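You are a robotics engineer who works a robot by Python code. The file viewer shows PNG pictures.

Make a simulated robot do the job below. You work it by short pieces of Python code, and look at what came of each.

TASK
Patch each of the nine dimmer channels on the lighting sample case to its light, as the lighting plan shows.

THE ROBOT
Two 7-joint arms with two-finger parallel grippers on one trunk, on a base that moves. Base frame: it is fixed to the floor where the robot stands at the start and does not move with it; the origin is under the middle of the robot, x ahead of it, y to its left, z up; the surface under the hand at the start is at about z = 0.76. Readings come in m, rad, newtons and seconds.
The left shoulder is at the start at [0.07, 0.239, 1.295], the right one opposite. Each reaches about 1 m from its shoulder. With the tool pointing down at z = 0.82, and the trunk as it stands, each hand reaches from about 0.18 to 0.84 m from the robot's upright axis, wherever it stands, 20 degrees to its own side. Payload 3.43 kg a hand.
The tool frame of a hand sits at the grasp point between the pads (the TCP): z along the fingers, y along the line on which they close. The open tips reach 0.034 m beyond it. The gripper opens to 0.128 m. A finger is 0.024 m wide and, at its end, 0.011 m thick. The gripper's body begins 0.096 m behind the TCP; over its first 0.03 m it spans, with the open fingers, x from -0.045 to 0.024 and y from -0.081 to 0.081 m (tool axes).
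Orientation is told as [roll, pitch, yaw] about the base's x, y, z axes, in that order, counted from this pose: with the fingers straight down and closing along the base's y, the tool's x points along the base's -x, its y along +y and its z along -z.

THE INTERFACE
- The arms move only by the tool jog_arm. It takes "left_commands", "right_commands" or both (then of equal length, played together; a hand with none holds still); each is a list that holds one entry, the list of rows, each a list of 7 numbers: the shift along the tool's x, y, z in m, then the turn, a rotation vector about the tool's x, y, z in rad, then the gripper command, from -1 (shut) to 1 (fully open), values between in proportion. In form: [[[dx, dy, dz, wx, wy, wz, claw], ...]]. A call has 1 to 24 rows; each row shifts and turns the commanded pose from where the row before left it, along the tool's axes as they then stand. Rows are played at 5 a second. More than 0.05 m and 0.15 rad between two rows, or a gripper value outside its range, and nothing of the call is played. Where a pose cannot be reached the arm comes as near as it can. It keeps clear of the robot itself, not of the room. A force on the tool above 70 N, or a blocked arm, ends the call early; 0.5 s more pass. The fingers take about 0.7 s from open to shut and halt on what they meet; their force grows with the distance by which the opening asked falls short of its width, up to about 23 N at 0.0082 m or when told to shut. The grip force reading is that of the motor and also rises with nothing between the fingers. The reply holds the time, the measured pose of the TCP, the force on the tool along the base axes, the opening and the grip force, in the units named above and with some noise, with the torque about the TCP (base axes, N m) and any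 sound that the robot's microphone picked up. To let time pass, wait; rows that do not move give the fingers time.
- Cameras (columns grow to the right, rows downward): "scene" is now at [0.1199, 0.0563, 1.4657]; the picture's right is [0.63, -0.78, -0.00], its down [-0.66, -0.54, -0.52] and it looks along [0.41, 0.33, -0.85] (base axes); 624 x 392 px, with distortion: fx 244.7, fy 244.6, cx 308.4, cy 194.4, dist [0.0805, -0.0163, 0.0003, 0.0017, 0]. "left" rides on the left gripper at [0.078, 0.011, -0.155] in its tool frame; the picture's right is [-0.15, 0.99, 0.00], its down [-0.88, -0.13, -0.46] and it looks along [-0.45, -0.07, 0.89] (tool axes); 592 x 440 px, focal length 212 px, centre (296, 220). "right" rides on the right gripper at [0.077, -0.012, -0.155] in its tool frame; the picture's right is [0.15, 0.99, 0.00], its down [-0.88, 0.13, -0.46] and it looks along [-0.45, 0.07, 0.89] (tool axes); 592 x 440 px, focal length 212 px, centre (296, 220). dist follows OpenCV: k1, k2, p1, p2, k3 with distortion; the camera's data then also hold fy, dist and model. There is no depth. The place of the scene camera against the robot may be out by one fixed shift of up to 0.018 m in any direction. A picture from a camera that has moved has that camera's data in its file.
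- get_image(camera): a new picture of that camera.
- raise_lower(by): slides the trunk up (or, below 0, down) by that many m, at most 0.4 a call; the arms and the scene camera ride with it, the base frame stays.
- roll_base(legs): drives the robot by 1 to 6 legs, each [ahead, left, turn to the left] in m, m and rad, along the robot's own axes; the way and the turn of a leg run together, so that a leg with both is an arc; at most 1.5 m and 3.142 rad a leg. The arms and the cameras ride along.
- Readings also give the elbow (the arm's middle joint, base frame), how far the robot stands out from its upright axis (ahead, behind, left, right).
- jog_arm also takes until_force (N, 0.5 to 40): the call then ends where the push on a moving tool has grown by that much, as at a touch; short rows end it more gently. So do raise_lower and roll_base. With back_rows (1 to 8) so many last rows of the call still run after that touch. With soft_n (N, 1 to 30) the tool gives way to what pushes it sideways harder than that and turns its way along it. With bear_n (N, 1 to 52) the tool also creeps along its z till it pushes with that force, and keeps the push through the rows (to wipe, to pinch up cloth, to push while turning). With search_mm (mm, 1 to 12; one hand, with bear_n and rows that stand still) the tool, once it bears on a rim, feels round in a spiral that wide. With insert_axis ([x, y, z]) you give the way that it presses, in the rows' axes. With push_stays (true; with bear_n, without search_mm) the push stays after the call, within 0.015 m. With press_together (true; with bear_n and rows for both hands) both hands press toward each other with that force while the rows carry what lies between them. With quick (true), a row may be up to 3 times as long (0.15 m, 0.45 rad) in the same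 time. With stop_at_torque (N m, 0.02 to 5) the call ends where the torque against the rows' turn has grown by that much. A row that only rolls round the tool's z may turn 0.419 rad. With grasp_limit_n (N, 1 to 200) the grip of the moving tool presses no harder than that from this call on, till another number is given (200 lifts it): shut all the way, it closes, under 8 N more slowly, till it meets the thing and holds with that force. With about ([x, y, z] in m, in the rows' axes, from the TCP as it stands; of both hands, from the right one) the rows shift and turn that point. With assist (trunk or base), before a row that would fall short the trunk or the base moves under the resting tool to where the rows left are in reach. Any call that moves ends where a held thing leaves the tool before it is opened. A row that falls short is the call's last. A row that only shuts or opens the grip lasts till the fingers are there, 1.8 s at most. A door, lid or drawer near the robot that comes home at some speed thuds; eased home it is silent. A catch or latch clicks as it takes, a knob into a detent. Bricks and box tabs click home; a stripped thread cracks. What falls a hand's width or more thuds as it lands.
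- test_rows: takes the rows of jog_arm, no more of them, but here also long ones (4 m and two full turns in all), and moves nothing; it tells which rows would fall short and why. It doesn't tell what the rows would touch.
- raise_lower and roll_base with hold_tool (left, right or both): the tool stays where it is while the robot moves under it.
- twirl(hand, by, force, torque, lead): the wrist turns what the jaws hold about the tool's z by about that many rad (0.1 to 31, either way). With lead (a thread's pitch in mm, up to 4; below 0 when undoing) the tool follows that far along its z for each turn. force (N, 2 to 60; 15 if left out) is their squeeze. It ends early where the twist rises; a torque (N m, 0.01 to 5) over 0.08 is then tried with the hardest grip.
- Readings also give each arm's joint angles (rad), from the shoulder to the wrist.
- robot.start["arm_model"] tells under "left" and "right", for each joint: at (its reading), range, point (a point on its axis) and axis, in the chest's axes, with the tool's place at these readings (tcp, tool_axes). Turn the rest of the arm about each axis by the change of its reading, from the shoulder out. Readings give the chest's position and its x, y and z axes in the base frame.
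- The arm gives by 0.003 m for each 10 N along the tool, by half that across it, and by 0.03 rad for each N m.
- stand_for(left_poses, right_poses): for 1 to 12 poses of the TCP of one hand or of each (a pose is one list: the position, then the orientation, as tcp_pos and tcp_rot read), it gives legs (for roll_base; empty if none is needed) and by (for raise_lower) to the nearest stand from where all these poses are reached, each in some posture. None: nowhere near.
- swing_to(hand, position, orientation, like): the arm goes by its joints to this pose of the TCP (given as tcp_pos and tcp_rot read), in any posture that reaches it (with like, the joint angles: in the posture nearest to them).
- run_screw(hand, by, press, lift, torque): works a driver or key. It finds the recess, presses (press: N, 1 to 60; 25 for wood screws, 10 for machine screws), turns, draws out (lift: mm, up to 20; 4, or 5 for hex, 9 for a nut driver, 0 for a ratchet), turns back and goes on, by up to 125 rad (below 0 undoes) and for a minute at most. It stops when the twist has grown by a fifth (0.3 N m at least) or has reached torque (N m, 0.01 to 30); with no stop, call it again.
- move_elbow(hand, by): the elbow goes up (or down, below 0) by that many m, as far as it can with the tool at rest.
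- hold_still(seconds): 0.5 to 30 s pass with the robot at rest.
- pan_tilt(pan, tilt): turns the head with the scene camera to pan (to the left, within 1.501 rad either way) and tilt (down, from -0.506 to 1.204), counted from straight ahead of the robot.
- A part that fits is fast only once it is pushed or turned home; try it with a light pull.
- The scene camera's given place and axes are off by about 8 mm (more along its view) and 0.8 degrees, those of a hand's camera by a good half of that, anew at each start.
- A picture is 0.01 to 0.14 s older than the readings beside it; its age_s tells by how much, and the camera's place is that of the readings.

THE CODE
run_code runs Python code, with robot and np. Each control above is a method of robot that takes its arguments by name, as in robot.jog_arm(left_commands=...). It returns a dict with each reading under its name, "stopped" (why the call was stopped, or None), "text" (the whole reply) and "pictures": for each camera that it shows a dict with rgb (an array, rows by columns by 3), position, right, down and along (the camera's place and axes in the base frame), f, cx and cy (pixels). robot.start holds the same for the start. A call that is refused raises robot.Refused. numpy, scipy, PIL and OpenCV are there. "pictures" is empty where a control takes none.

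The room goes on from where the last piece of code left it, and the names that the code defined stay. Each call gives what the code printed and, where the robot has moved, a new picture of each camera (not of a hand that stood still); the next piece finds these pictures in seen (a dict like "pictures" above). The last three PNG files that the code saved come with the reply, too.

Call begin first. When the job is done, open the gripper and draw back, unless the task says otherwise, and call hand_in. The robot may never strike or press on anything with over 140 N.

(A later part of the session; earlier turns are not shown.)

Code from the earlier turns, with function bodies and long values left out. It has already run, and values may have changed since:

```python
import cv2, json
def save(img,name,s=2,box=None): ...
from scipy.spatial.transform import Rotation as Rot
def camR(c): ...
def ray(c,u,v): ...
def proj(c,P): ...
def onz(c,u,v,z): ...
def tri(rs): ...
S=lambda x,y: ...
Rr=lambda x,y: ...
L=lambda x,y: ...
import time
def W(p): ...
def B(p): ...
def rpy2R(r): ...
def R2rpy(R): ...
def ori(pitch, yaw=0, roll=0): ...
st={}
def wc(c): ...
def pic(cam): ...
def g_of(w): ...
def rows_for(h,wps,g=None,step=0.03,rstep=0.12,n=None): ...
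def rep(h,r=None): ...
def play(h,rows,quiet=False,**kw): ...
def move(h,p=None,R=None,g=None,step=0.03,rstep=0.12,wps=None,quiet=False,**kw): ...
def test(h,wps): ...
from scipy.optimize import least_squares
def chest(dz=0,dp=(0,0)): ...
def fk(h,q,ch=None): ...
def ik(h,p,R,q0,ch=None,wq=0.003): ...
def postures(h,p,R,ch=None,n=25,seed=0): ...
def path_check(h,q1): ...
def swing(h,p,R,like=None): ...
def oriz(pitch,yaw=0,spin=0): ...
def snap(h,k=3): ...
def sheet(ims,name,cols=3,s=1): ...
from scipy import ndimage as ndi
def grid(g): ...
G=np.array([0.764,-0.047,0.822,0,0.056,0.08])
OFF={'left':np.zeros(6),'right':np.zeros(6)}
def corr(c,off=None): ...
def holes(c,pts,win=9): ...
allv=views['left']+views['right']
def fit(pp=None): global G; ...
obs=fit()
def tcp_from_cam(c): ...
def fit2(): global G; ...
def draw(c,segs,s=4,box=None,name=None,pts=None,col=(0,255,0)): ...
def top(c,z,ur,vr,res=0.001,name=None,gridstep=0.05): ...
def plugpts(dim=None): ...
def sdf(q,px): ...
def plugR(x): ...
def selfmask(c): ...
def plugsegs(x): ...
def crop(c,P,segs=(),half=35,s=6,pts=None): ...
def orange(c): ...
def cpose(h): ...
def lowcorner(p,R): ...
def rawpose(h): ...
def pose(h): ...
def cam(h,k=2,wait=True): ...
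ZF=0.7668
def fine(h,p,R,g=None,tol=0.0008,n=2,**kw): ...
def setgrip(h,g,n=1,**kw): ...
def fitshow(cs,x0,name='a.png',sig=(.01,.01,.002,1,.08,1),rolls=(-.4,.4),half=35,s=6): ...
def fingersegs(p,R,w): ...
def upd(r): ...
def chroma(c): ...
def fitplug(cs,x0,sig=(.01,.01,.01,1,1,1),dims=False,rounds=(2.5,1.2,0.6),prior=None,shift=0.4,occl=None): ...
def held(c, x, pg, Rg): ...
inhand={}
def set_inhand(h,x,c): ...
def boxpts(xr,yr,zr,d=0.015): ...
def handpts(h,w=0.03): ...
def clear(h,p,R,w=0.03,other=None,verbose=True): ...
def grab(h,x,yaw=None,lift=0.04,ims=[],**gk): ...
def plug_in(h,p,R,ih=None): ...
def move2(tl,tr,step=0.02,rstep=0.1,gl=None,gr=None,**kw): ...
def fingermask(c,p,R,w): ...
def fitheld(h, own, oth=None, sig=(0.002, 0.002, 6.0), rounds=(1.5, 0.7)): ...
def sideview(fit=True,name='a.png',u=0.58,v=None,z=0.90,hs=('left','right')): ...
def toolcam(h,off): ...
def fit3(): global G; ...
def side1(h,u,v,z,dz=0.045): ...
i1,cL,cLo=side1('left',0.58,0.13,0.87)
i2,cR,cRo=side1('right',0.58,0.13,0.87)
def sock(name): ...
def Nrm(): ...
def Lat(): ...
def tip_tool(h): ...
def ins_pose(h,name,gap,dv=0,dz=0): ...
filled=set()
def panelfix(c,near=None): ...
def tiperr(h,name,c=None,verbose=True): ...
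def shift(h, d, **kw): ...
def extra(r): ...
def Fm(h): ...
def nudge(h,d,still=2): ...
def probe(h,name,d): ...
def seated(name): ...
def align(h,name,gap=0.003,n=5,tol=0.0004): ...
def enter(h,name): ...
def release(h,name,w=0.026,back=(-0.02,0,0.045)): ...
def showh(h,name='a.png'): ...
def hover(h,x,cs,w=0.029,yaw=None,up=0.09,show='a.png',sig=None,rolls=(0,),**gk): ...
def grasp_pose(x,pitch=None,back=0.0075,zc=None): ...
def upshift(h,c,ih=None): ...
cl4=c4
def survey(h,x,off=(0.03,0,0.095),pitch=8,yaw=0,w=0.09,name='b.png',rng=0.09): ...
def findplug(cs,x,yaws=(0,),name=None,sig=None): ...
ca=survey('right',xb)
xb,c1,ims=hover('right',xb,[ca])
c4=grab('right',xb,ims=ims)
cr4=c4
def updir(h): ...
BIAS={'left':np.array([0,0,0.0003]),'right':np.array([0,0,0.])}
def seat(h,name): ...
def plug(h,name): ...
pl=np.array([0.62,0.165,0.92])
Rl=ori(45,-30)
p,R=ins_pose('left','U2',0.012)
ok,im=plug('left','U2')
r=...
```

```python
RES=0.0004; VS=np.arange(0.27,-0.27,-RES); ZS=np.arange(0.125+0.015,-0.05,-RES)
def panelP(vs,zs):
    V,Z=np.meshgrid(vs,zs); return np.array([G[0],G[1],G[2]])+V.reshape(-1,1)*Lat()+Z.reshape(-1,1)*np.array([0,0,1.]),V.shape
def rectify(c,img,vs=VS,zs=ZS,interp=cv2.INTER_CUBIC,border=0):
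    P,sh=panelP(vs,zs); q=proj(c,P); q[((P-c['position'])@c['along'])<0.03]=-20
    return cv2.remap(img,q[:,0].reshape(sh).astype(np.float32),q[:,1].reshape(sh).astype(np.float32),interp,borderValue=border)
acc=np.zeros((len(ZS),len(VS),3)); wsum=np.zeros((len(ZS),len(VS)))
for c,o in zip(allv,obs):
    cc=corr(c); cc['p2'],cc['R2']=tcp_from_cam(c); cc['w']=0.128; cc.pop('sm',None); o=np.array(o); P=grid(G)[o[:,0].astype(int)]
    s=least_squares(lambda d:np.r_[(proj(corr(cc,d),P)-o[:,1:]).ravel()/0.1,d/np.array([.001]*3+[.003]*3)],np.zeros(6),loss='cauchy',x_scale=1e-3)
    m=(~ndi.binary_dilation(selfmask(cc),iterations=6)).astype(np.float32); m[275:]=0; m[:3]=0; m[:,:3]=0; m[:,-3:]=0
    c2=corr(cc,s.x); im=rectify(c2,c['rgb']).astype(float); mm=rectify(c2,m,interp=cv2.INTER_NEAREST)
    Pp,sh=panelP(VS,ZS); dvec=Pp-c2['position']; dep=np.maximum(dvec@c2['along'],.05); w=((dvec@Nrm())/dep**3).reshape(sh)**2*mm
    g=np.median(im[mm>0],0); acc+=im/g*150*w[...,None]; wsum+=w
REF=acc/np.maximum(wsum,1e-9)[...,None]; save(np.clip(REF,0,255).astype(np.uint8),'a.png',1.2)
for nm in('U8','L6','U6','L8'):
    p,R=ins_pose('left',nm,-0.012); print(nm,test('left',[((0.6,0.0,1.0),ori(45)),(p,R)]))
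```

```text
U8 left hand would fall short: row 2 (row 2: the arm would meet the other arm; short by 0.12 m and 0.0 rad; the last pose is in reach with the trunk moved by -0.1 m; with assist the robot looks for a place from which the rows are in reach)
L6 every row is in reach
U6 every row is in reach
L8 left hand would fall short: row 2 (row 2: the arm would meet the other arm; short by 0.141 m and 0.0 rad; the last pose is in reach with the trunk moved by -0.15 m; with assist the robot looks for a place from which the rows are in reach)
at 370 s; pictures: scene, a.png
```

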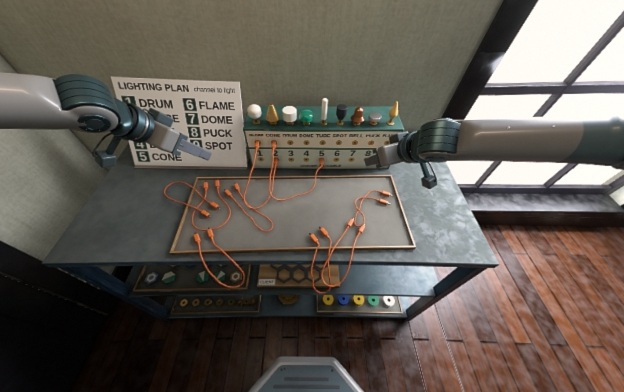

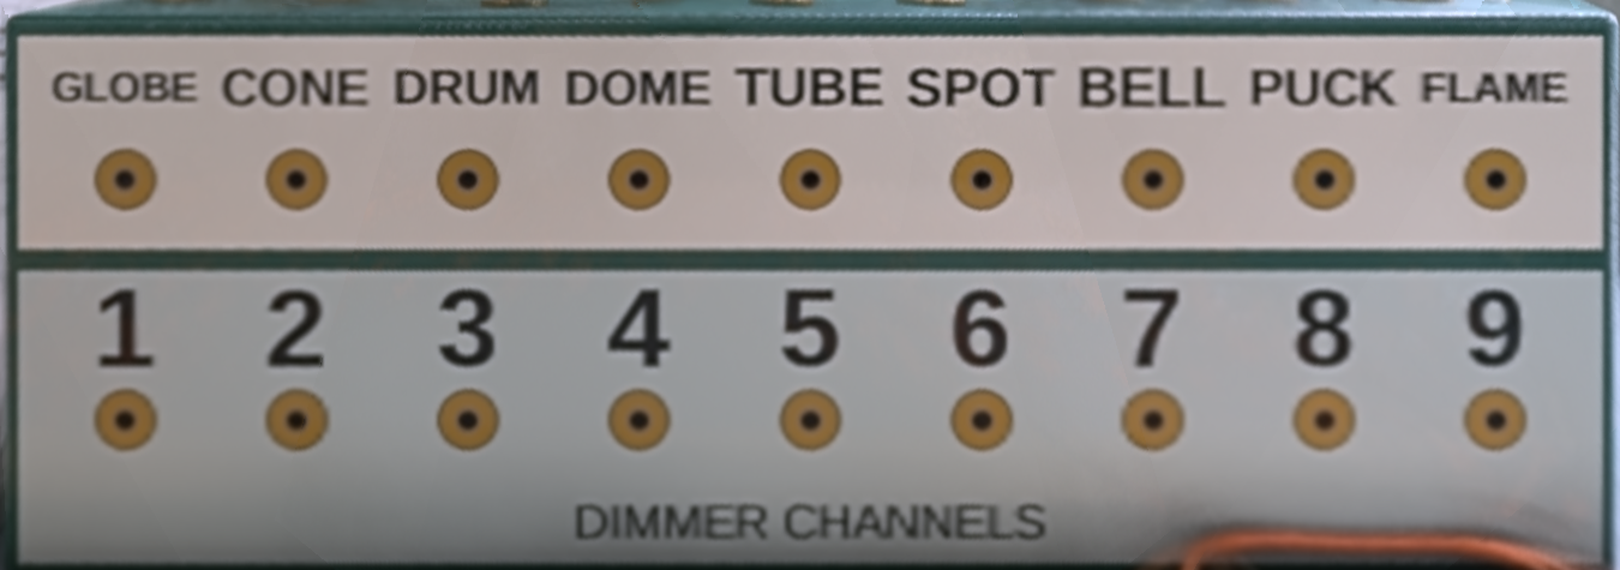

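```python
REFG=REF[...,1].astype(np.float32)
LM=[((4-i)*0.0571,0.031,0.014,0.016) for i in range(9)]+[((4-i)*0.0571,0.111,0.026,0.009) for i in range(9)]+[(v,-0.034,0.02,0.008) for v in(0.06,0.02,-0.02,-0.06)]
def marks(c,srch=9):
    bad=ndi.binary_dilation(selfmask(c),iterations=4)
    im=c['rgb'].astype(float); org=(im[...,0]-im[...,1])/(im[...,0]+30)>0.16
    bad|=ndi.binary_dilation(org&(im[...,0]>90),iterations=2); bad[:2]=1;bad[:,:2]=1;bad[:,-2:]=1;bad[285:]=1
    g=c['rgb'][...,1].astype(np.float32); okm=(~bad).astype(np.float32); out=[]
    for v,z,hv,hz in LM:
        i0=int(round((VS[0]-v)/RES)); j0=int(round((ZS[0]-z)/RES)); a=int(hv/RES); b=int(hz/RES)
        if i0-a-srch<0 or j0-b-srch<0 or j0+b+srch+1>len(ZS) or i0+a+srch+1>len(VS): continue
        vs=VS[i0-a:i0+a+1]; zs=ZS[j0-b:j0+b+1]
        m=rectify(c,okm,vs,zs,cv2.INTER_NEAREST)
        if m.mean()<0.6: continue
        t=rectify(c,g,vs,zs); ref=np.ascontiguousarray(REFG[j0-b-srch:j0+b+srch+1,i0-a-srch:i0+a+srch+1])
        s=np.nan_to_num(cv2.matchTemplate(ref,t,cv2.TM_CCOEFF_NORMED,mask=m),nan=0,posinf=0,neginf=0); j,i=np.unravel_index(s.argmax(),s.shape)
        if s[j,i]<0.8 or not(0<i<2*srch and 0<j<2*srch): continue
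        sub=lambda a_,b_,c_:0.5*(a_-c_)/(a_-2*b_+c_)
        di=i-srch+sub(*s[j,i-1:i+2]); dj=j-srch+sub(*s[j-1:j+2,i])
        Pm=panelP([VS[i0]-di*RES],[ZS[j0]-dj*RES])[0][0]; uv=proj(c,panelP([VS[i0]],[ZS[j0]])[0])[0]
        out.append((Pm,uv))
    return out
def panelobs(c,use=(1,1),win=4,srch=9):
    raw=dict(c); raw['h']='none'; OFF['none']=np.zeros(6); P=grid(G); out=[]
    if use[0]:
        sm=ndi.binary_dilation(selfmask(c),iterations=6)
        out+=[(P[a[0]],np.array(a[1:])) for a in holes(raw,P,win=win) if (('L' if a[0]<9 else 'U')+str(a[0]%9+1)) not in filled and not sm[int(round(a[2])),int(round(a[1]))]]
    if use[1]: out+=marks(c,srch)
    return raw,out
def panelfix(c,use=(1,1)):
    raw,o=panelobs(c,use)
    if len(o)<2: print('few marks',len(o)); return c['p'],c['R'],0
    P=np.array([a[0] for a in o]); uv=np.array([a[1] for a in o])
    def f(d): return np.r_[(proj(corr(raw,d),P)-uv).ravel()/0.2,d/np.array([.0008]*3+[.002]*3)]
    s=least_squares(f,np.zeros(6),loss='soft_l1',f_scale=1.0,x_scale=1e-3); s=least_squares(f,s.x,loss='cauchy',f_scale=1.5,x_scale=1e-3); cc=corr(raw,s.x)
    Rm=camR(cc)@camR(c).T; p=cc['position']+Rm@(c['p2']-c['position'])
    return p,Rm@c['R2'],int((np.abs(s.fun[:-6]).reshape(-1,2).max(1)<2.5).sum())
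r=move('right',(0.68,-0.15,0.90),ori(45,0),quiet=True)
for c in(cam('right'),cr4,cl4):
    for use in((1,0),(0,1),(1,1)):
        t=time.time(); p,R,n=panelfix(c,use); print(c['h'],use,n,((p+R@[0,0,.05]-c['p2']-c['R2']@[0,0,.05])*1000).round(2),round(time.time()-t,2))
```

```text
right (1, 0) 12 [-0.24 -0.05  0.06] 0.9
right (0, 1) 14 [-0.29  0.07  0.07] 0.44
right (1, 1) 26 [-0.29 -0.    0.06] 0.64
right (1, 0) 5 [ 1.15  0.62 -0.14] 0.37
right (0, 1) 8 [ 1.2   0.63 -0.04] 0.13
right (1, 1) 13 [ 1.21  0.62 -0.09] 0.5
left (1, 0) 4 [-0.11  0.43  0.77] 0.24
left (0, 1) 8 [-0.06  0.39  0.9 ] 0.11
left (1, 1) 12 [-0.09  0.45  0.9 ] 0.38
at 372 s; pictures: scene, right
```

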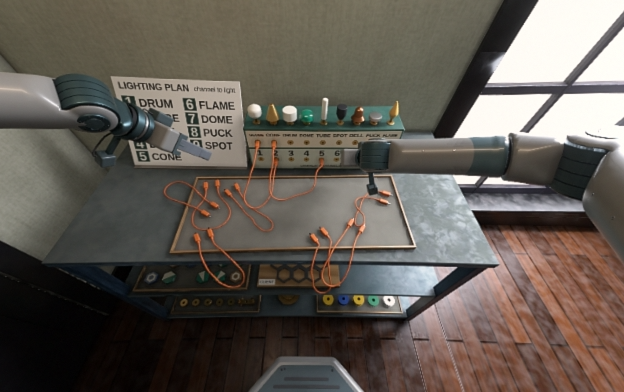

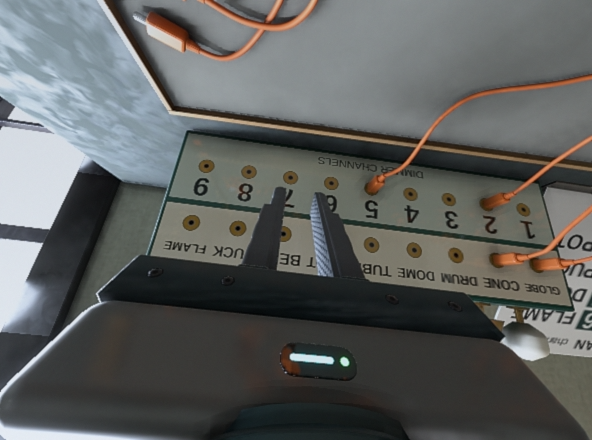

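```python
r=move('right',(0.60,-0.12,0.98),ori(45,0),quiet=True)
r=upd(robot.roll_base(legs=[[0,-0.16,0]])); print(r['stopped'],st['robot x, y, heading'],W(st['chest position']))
def framecheck(h):
    c=cam(h); raw,o=panelobs(c,win=8,srch=14); P=np.array([a[0] for a in o]); uv=np.array([a[1] for a in o]); cen=sock('L5')
    def f(d):
        Q=cen+(P-cen)@Rot.from_euler('z',d[3]).as_matrix().T+d[:3]; return (proj(c,Q)-uv).ravel()
    s=least_squares(f,np.zeros(4),loss='soft_l1',f_scale=.3,x_scale=1e-3); print(h,'panel shift mm/mrad',(s.x*1000).round(1),len(o),'res',np.median(abs(s.fun)).round(2)); return s.x
r=move('right',(0.66,-0.15,0.92),ori(45,0),quiet=True); d1=framecheck('right')
r=move('right',(0.66,-0.12,0.93),ori(50,0),quiet=True); d2=framecheck('right')
```

```text
None [0.0028, -0.1686, 0.398] [-0.06   -0.1558  1.2949]
right panel shift mm/mrad [-0.9  0.8  0.4  1.5] 28 res 0.07
right panel shift mm/mrad [ 0.2 -0.3 -0.6  2.5] 29 res 0.07
at 379 s; pictures: scene, right, left
```

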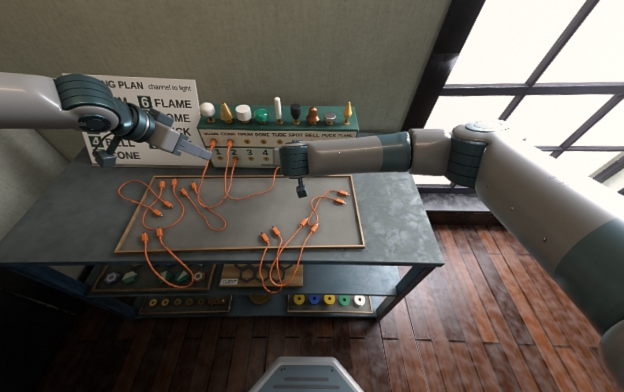

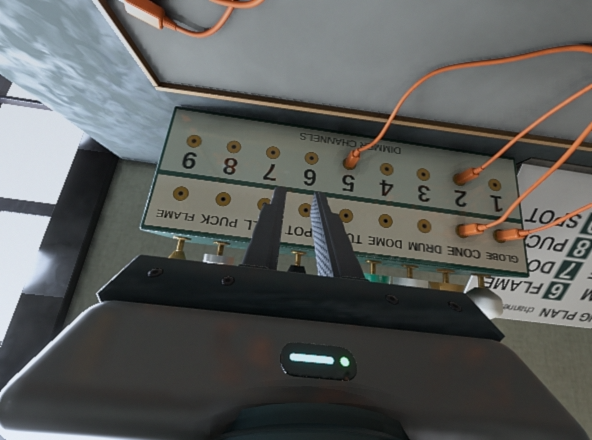

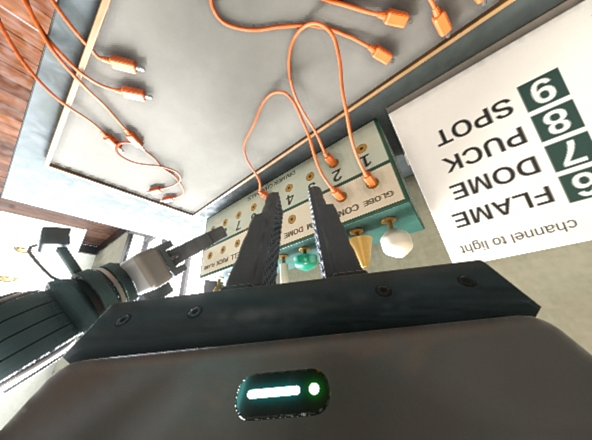

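```python
ca=survey('right',[0.625,-0.27],off=(0.06,0,0.085),pitch=12,name='b.png')
cb=survey('right',[0.625,-0.27],off=(0.0,-0.03,0.085),pitch=0,yaw=-60,name=None)
h1=findplug([ca,cb],[0.640,-0.276,0,np.radians(-112)],name='a.png'); h2=findplug([ca,cb],[0.604,-0.260,0,np.radians(-112)],name='c.png')
p,R=grasp_pose(h2); print(test('right',[((0.55,-0.48,0.98),ori(45,20))]))
clear('left',p,R,other=(np.array([0.55,-0.48,0.98]),ori(45,20)))
q,e=ik('left',p,R,np.array(st['left_joint angles'])); print(q,e,fk('left',q)[2][[3,5]])
```

```text
found [ 0.6407 -0.2756  0.7749] [-112.8   -0.2    1.5] 0.139
found [ 0.6043 -0.2599  0.7749] [-113.3   -0.    -0.4] 0.136
every row is in reach
left clear {'hand': 0.229, 'case': 0.032, 'lamps': 0.036, 'plan': 0.262, 'table': 0.001}
[ 1.0918 -0.1068 -1.3528  0.2719  2.001  -1.3004 -1.8564] 0.002292311117847113 [[ 0.3822  0.0064  1.1073]
 [ 0.6767 -0.085   0.9685]]
at 385 s; pictures: scene, right, b.png, a.png, c.png
```

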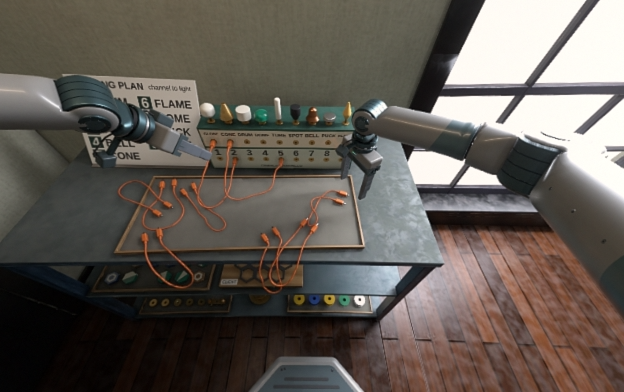

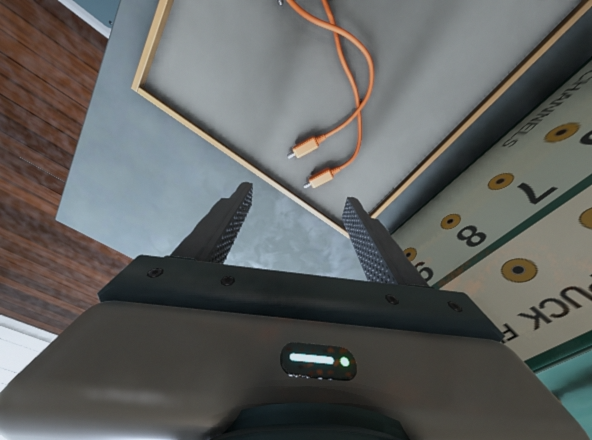

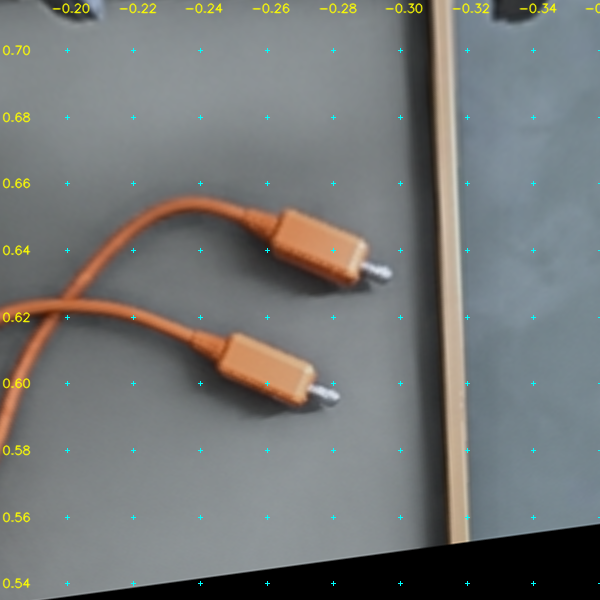

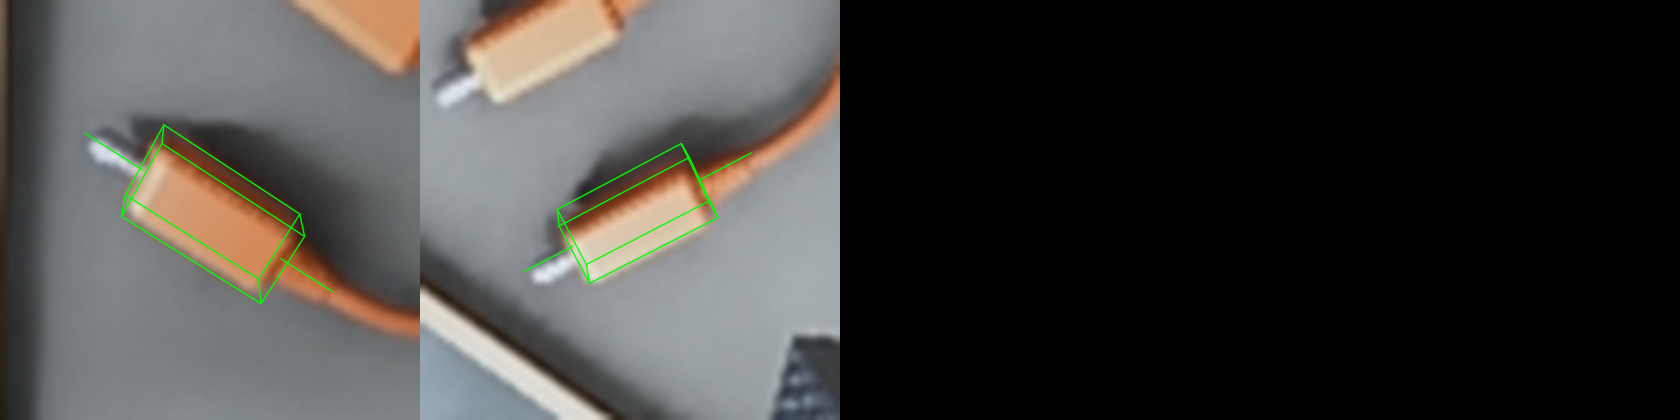

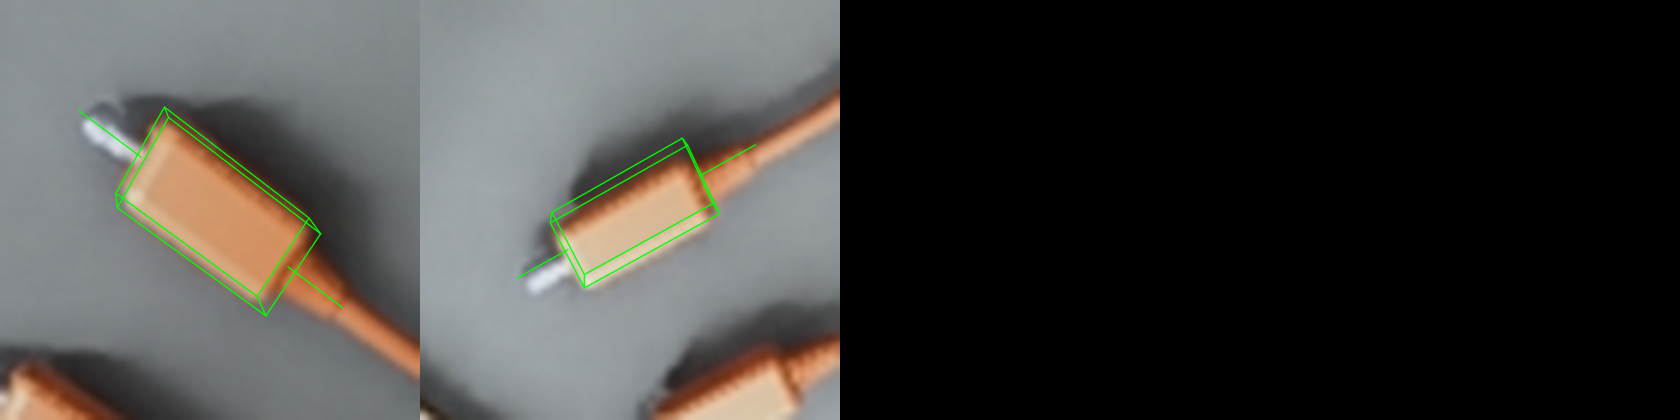

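```python
def relay(h,x,to,yaw_to,flip=0,w=0.029,lift=0.03,via=None):
    y0=np.degrees(x[3]); R=ori(0,y0+flip); p=np.array([x[0],x[1],ZF+0.002+0.034]); k=clear(h,p,R,w)
    R1=ori(0,yaw_to+flip); p1=np.array([to[0],to[1],p[2]+0.0005]); k1=clear(h,p1,R1,w)
    assert min(k['case'],k1['case'],k['plan'],k1['plan'],k['hand'],k1['hand'])>0.015
    mid=p if via is None else np.array([via[0],via[1],p[2]])
    Rm=ori(0,(y0+yaw_to)/2+flip); wps=[(p+[0,0,lift],R),((p+mid)/2+[0,0,lift],Rm),(mid+[0,0,lift],R1),(p1+[0,0,lift],R1)]
    for a,b in wps: k=clear(h,a,b,w,verbose=False); assert min(k['case'],k['lamps'],k['plan'],k['hand'])>0.012,k
    t=test(h,[(p+[0,0,.06],R),(p,R)]+wps+[(p1,R1)]); assert 'every row' in t,t
    move(h,wps=[(p+[0,0,.06],R),(p+[0,0,.02],R)],g=g_of(w),quiet=True); fine(h,p+[0,0,.018],R)
    r=move(h,p,R,step=0.004,until_force=4,quiet=True)
    if r['stopped']: print('descent stopped',pose(h)[0]-p); return
    setgrip(h,-1); setgrip(h,-1,1); print('width',st[h+'_gripper_width'])
    move(h,wps=wps,step=0.012,rstep=0.09,quiet=True); fine(h,p1+[0,0,.012],R1)
    r=move(h,p1,R1,step=0.003,until_force=3,quiet=True); print('set down',r['stopped'] is not None,pose(h)[0]-p1)
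    setgrip(h,g_of(w-.003)); setgrip(h,g_of(w-.003),1); move(h,p1+[0,0,.06],R1,step=0.012,quiet=True)
relay('right',h1,(0.672,-0.165),5,via=(0.65,-0.20))
ca=cam('right'); im=top(ca,0.7745,(0.5,0.73),(-0.33,-0.05),0.0003,'a.png',gridstep=.02)
```

```text
right clear {'hand': 0.289, 'case': 0.043, 'lamps': 0.05, 'plan': 0.417, 'table': 0.002}
right clear {'hand': 0.21, 'case': 0.044, 'lamps': 0.051, 'plan': 0.319, 'table': 0.002}
width 0.0118
set down False [ 0.0007 -0.0006  0.0012]
at 405 s; pictures: scene, right, a.png
```

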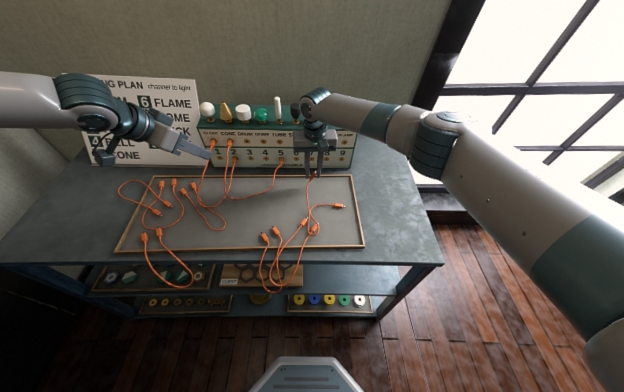

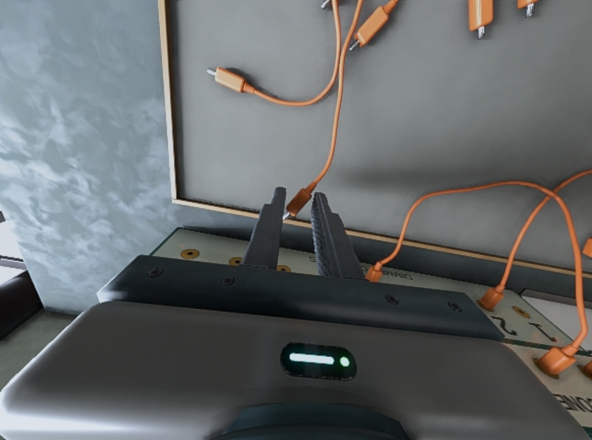

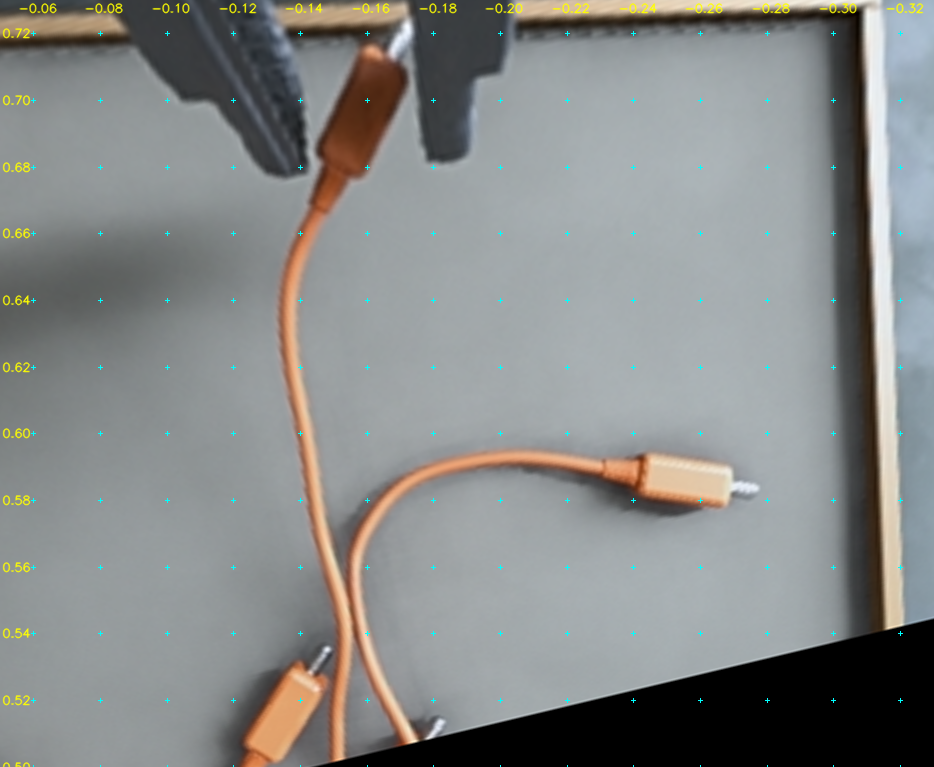

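```python
R=ori(0,5); r=move('right',(0.672,-0.165,0.812),R,step=0.006,until_force=3)
cb=cam('right')
setgrip('right',g_of(0.055)); setgrip('right',g_of(0.055),2)
r=move('right',(0.672,-0.165,0.865),R,step=0.01)
ca=cam('right'); sheet([top(c,0.7745,(0.5,0.73),(-0.33,-0.08),0.0004,None,gridstep=.02) for c in(cb,ca)],'a.png',2)
```

```text
right pos [ 0.6709 -0.1654  0.8123] z [ 0.0035 -0.0002 -1.    ] y [-0.0891  0.996  -0.0005] F [-0.4 -0.5 -0.2] w 0.0262 gf 0.0 elbow [ 0.408 -0.369  1.146]
right pos [ 0.6719 -0.1669  0.8666] z [ 0.0049 -0.0018 -1.    ] y [-0.0884  0.9961 -0.0022] F [-0.8  0.1  0.5] w 0.055 gf 0.0 elbow [ 0.419 -0.39   1.177]
at 411 s; pictures: scene, right, a.png
```

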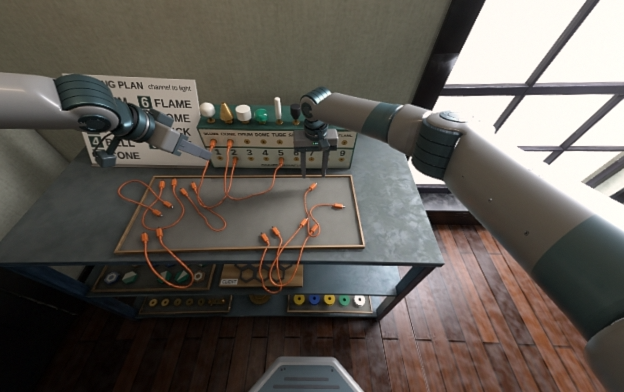

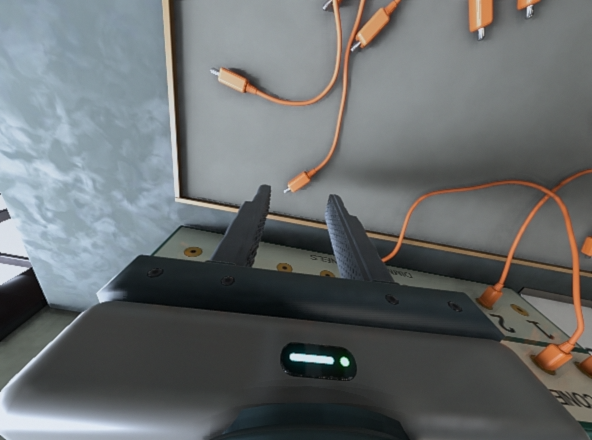

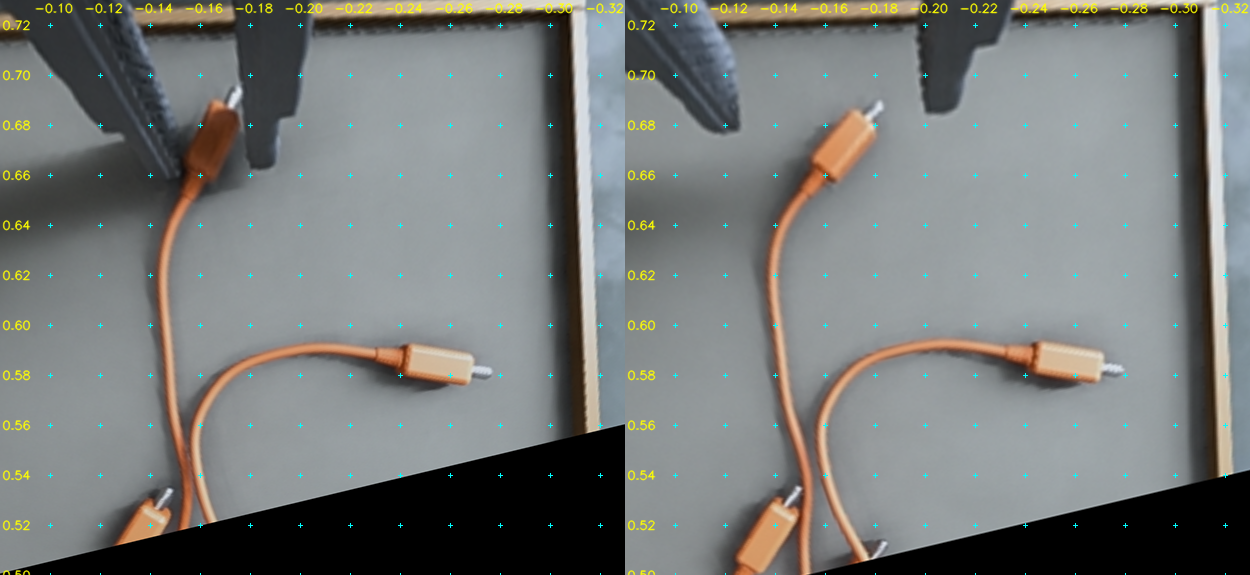

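```python
def relay(h,x,to,yaw_to,flip=0,w=0.029,lift=0.03,via=None,wo=0.05):
    y0=np.degrees(x[3]); R=ori(0,y0+flip); p=np.array([x[0],x[1],ZF+0.002+0.034]); k=clear(h,p,R,w)
    R1=ori(0,yaw_to+flip); p1=np.array([to[0],to[1],p[2]+0.0005]); k1=clear(h,p1,R1,w)
    assert min(k['case'],k1['case'],k['plan'],k1['plan'],k['hand'],k1['hand'])>0.015
    mid=p1 if via is None else np.array([via[0],via[1],p[2]])
    Rm=ori(0,(y0+yaw_to)/2+flip); wps=[(p+[0,0,lift],R),((p+mid)/2+[0,0,lift],Rm),(mid+[0,0,lift],R1),(p1+[0,0,lift],R1)]
    for a,b in wps: k=clear(h,a,b,w,verbose=False); assert min(k['case'],k['lamps'],k['plan'],k['hand'])>0.012,k
    t=test(h,[(p+[0,0,.06],R),(p,R)]+wps+[(p1,R1)]); assert 'every row' in t,t
    move(h,wps=[(p+[0,0,.06],R),(p+[0,0,.02],R)],g=g_of(w),quiet=True); fine(h,p+[0,0,.018],R)
    r=move(h,p,R,step=0.004,until_force=4,quiet=True)
    if r['stopped']: print('descent stopped',pose(h)[0]-p); return
    setgrip(h,-1); setgrip(h,-1,1); print('width',st[h+'_gripper_width'])
    move(h,wps=wps,step=0.012,rstep=0.09,quiet=True); fine(h,p1+[0,0,.012],R1)
    r=move(h,p1,R1,step=0.003,until_force=3,quiet=True); print('set down',r['stopped'] is not None,pose(h)[0]-p1)
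    setgrip(h,g_of(wo)); setgrip(h,g_of(wo),1); move(h,p1+[0,0,.06],R1,step=0.012,quiet=True)
h2=findplug([ca],[0.585,-0.257,0,np.radians(-97)])
r=move('right',(0.62,-0.23,0.87),ori(0,-30),quiet=True)
relay('right',h2,(0.622,-0.228),45)
ca=survey('right',[0.64,-0.2],off=(0.04,0,0.09),pitch=10,name='a.png')
```

```text
found [ 0.5852 -0.2521  0.774 ] [-101.1    0.1   -1. ] 0.263
right clear {'hand': 0.259, 'case': 0.099, 'lamps': 0.106, 'plan': 0.413, 'table': 0.002}
right clear {'hand': 0.256, 'case': 0.057, 'lamps': 0.064, 'plan': 0.406, 'table': 0.002}
width 0.0124
set down False [-0.0006  0.0004 -0.0005]
at 436 s; pictures: scene, right, a.png
```

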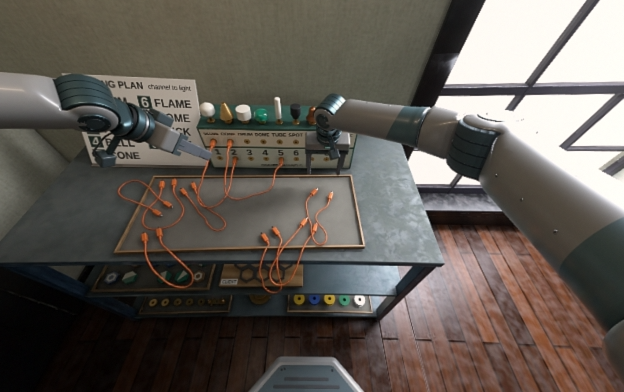

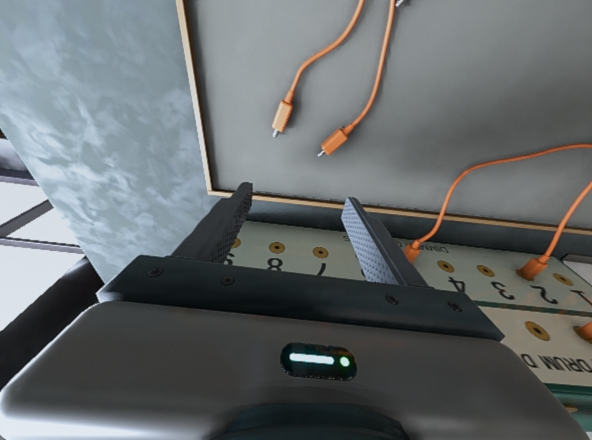

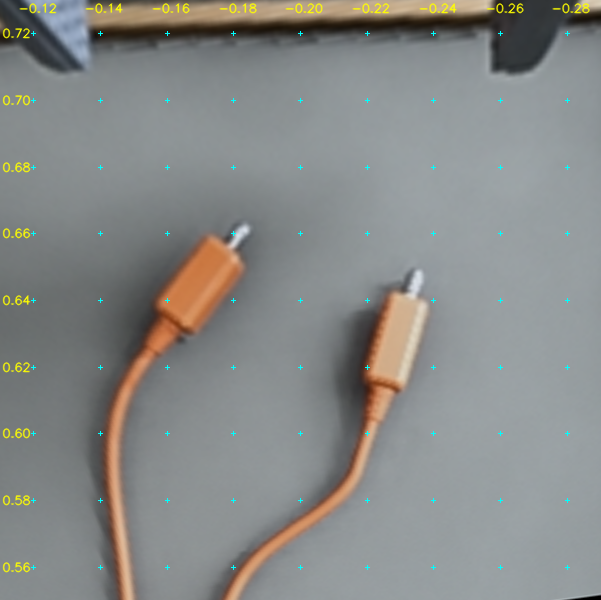

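```python
def grab(h,x,yaw=None,lift=0.04,ims=[],flat=True,name='a.png',**gk):
    xg=np.array(x,float)
    if flat: xg[2]=0.7743; xg[4]=0
    if yaw is not None: xg[3]=np.radians(yaw)
    p,R=grasp_pose(xg,**gk)
    fine(h,p+[0,0,0.014],R)
    r=move(h,p,R,step=0.004,until_force=4,quiet=True)
    if r['stopped']: print('DESCENT STOPPED',pose(h)[0]-p)
    c2=cam(h,wait=False); print('at grasp',c2['p']-p)
    assert (c2['p']-p)[2]<0.003
    setgrip(h,-1); pa,_=pose(h); setgrip(h,-1,1); c3=cam(h,wait=False); c3['p']=(c3['p']+c2['p']+pa)/3
    xx=np.r_[xg[:5],0]; set_inhand(h,xx,c3)
    move(h,p+[0,0,lift],R,step=0.01,quiet=True)
    c4=cam(h); x4=plug_in(h,c4['p2'],c4['R2']); print('width',st[h+'_gripper_width'],'upshift',round(upshift(h,c4)[0]*1000,1))
    sheet(list(ims)[-1:]+[crop(c2,x[:3],plugsegs(x)),crop(c4,x4[:3],plugsegs(x4)),crop(c4,x4[:3])],name,4); return c4
xa=findplug([ca],[0.645,-0.170,0,np.radians(-40)]); xb=findplug([ca],[0.627,-0.229,0,np.radians(-16)])
r=move('right',(0.60,-0.40,0.95),ori(40,20),quiet=True)
xa,c1,ims=hover('left',xa,[ca])
c4=grab('left',xa,ims=ims)
r=move('left',(0.63,-0.055,0.88),ori(45,-50),step=0.012,rstep=0.08)
ca=survey('right',xb,off=(0.04,-0.03,0.095))
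```

```text
found [ 0.6439 -0.1697  0.7748] [-37.9  -0.1   0.6] 0.147
found [ 0.6263 -0.2277  0.7745] [-16.7   0.1  -1. ] 0.135
left clear {'hand': 0.152, 'case': 0.101, 'lamps': 0.128, 'plan': 0.307, 'table': 0.001}
plug [ 0.6442 -0.1689  0.7736] deg [-37.3  -1.8   2.3] err 0.218
at grasp [ 0.0012 -0.0009 -0.0008]
inhand left [0.0028 0.     0.0333] 45.277092658884435
width 0.0121 upshift 0.2
left pos [ 0.6314 -0.0542  0.8789] z [ 0.4567 -0.5417 -0.7057] y [0.7663 0.6425 0.0027] F [ 0.2 -0.1 -0.4] w 0.0121 gf 23.0 elbow [0.368 0.305 1.245]
at 454 s; pictures: scene, right, left, a.png, b.png
```

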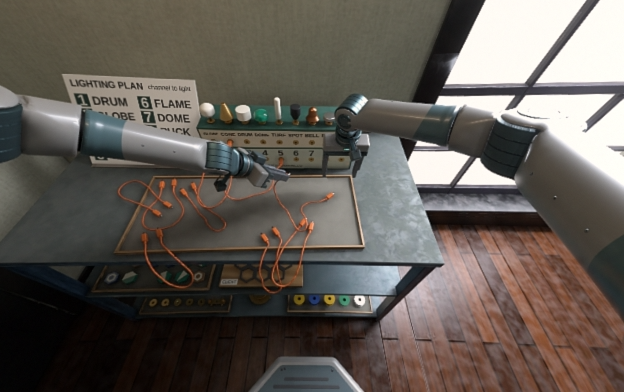

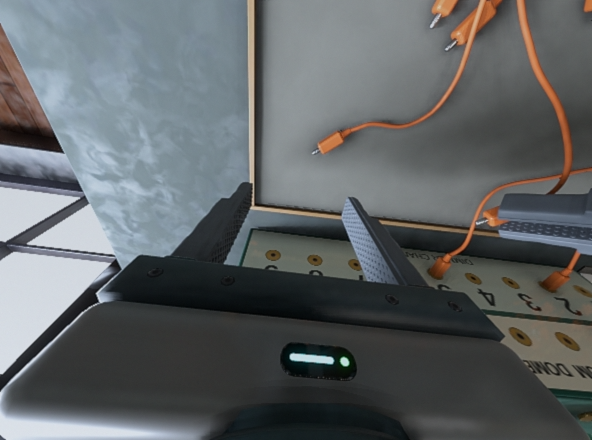

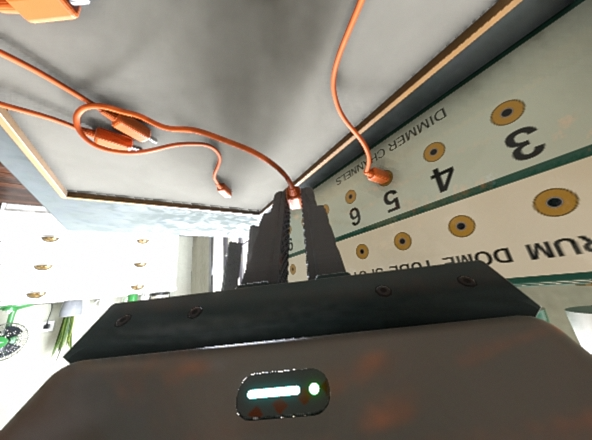

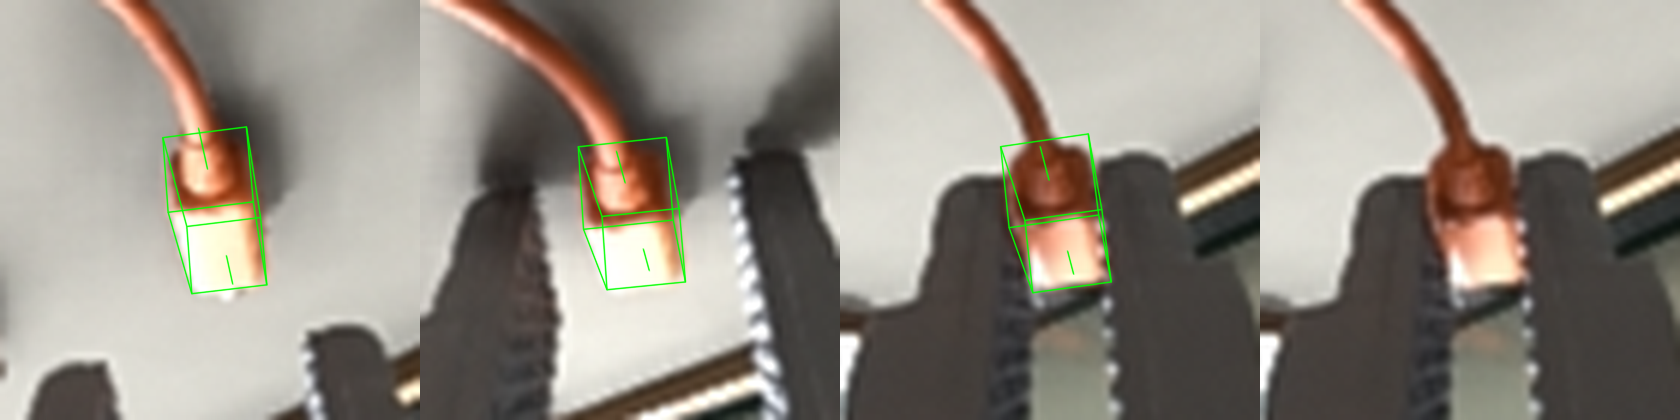

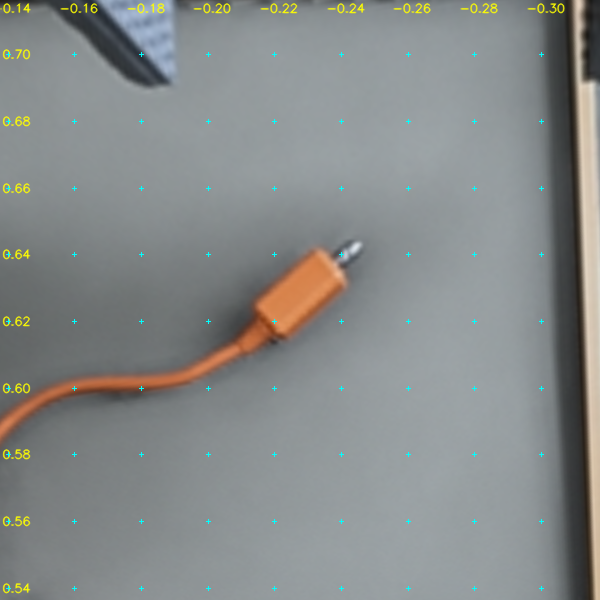

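```python
r=move('right',(0.60,-0.42,0.96),ori(40,30),quiet=True)
p,R=ins_pose('left','L6',0.012); clear('left',p,R)
r=move('left',wps=[(p+[-0.04,-0.01,0.03],R),(p,R)],step=0.012,rstep=0.08,quiet=True)
ok,im=plug('left','L6'); sheet([im],'a.png',1)
if ok:
    r=release('left','L6'); print(r['stopped'])
    r=move('left',(0.64,-0.08,0.93),ori(35,-20),quiet=True)
```

```text
left clear {'hand': 0.168, 'case': 0.021, 'lamps': 0.073, 'plan': 0.271, 'table': 0.041}
 aligned [-3.1 -0.   1.4] iters 4 F [ 0.1 -0.  -0.1]
 touch [ 4.  -0.1  0.7] F [-0.5  0.5 -0.4] True []
 pushed [ 9.8 -0.2  0.5] [-13.8   3.9   2.3]
 depth/force: 4.0/-4 5.1/-8 8.3/-9 9.8/-9[heard: snap] 9.8/-14 9.8/-6 9.8/0 9.8/3 9.8/-2
 snap True held True tip [ 9.8 -0.2  0.6] [-2.3  2.7  0.4]
None
at 485 s; pictures: scene, right, left, a.png
```

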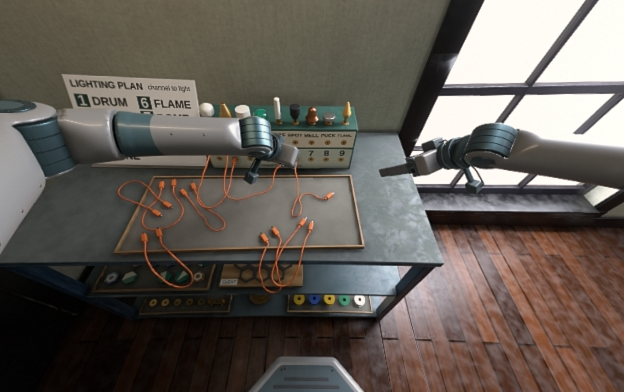

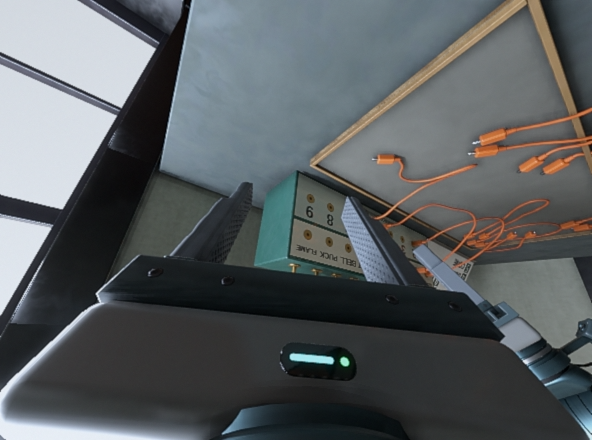

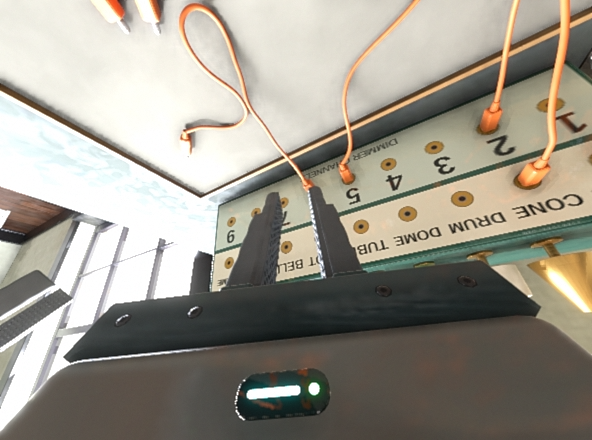

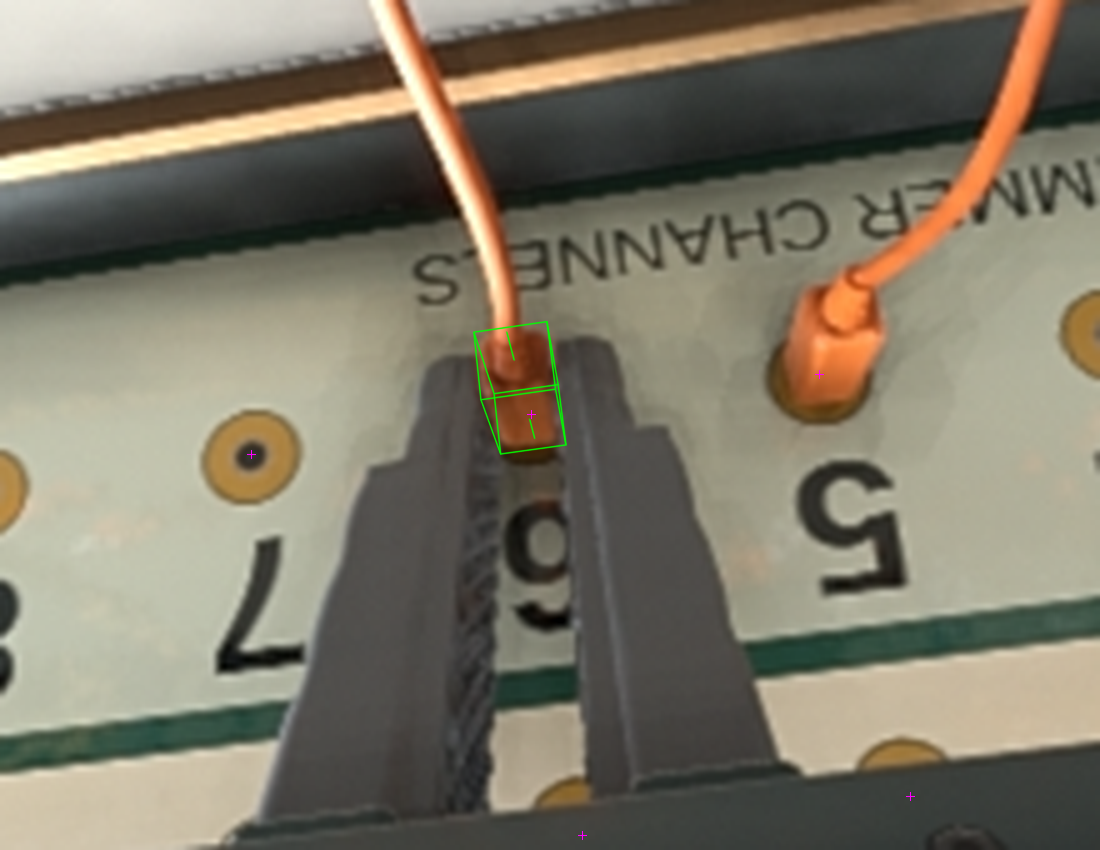

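```python
BIAS['left']=np.array([0,-0.0001,0.0005])
r=move('right',(0.55,-0.50,0.98),ori(40,30),quiet=True)
ca=survey('left',[0.628,-0.227],off=(0.03,0.0,0.10),yaw=-20,name='b.png',rng=0.11)
xb=findplug([ca],[0.628,-0.227,0,np.radians(-45)],(0,-15,15))
xb,c1,ims=hover('left',xb,[ca])
```

```text
found [ 0.6211 -0.2089  0.7738] [-87.    0.5   8.5] 0.437
left clear {'hand': 0.284, 'case': 0.069, 'lamps': 0.076, 'plan': 0.225, 'table': 0.001}
plug [ 0.623  -0.2108  0.7733] deg [-78.8  -2.5   6.2] err 0.486
at 493 s; pictures: scene, right, left, b.png, a.png
```

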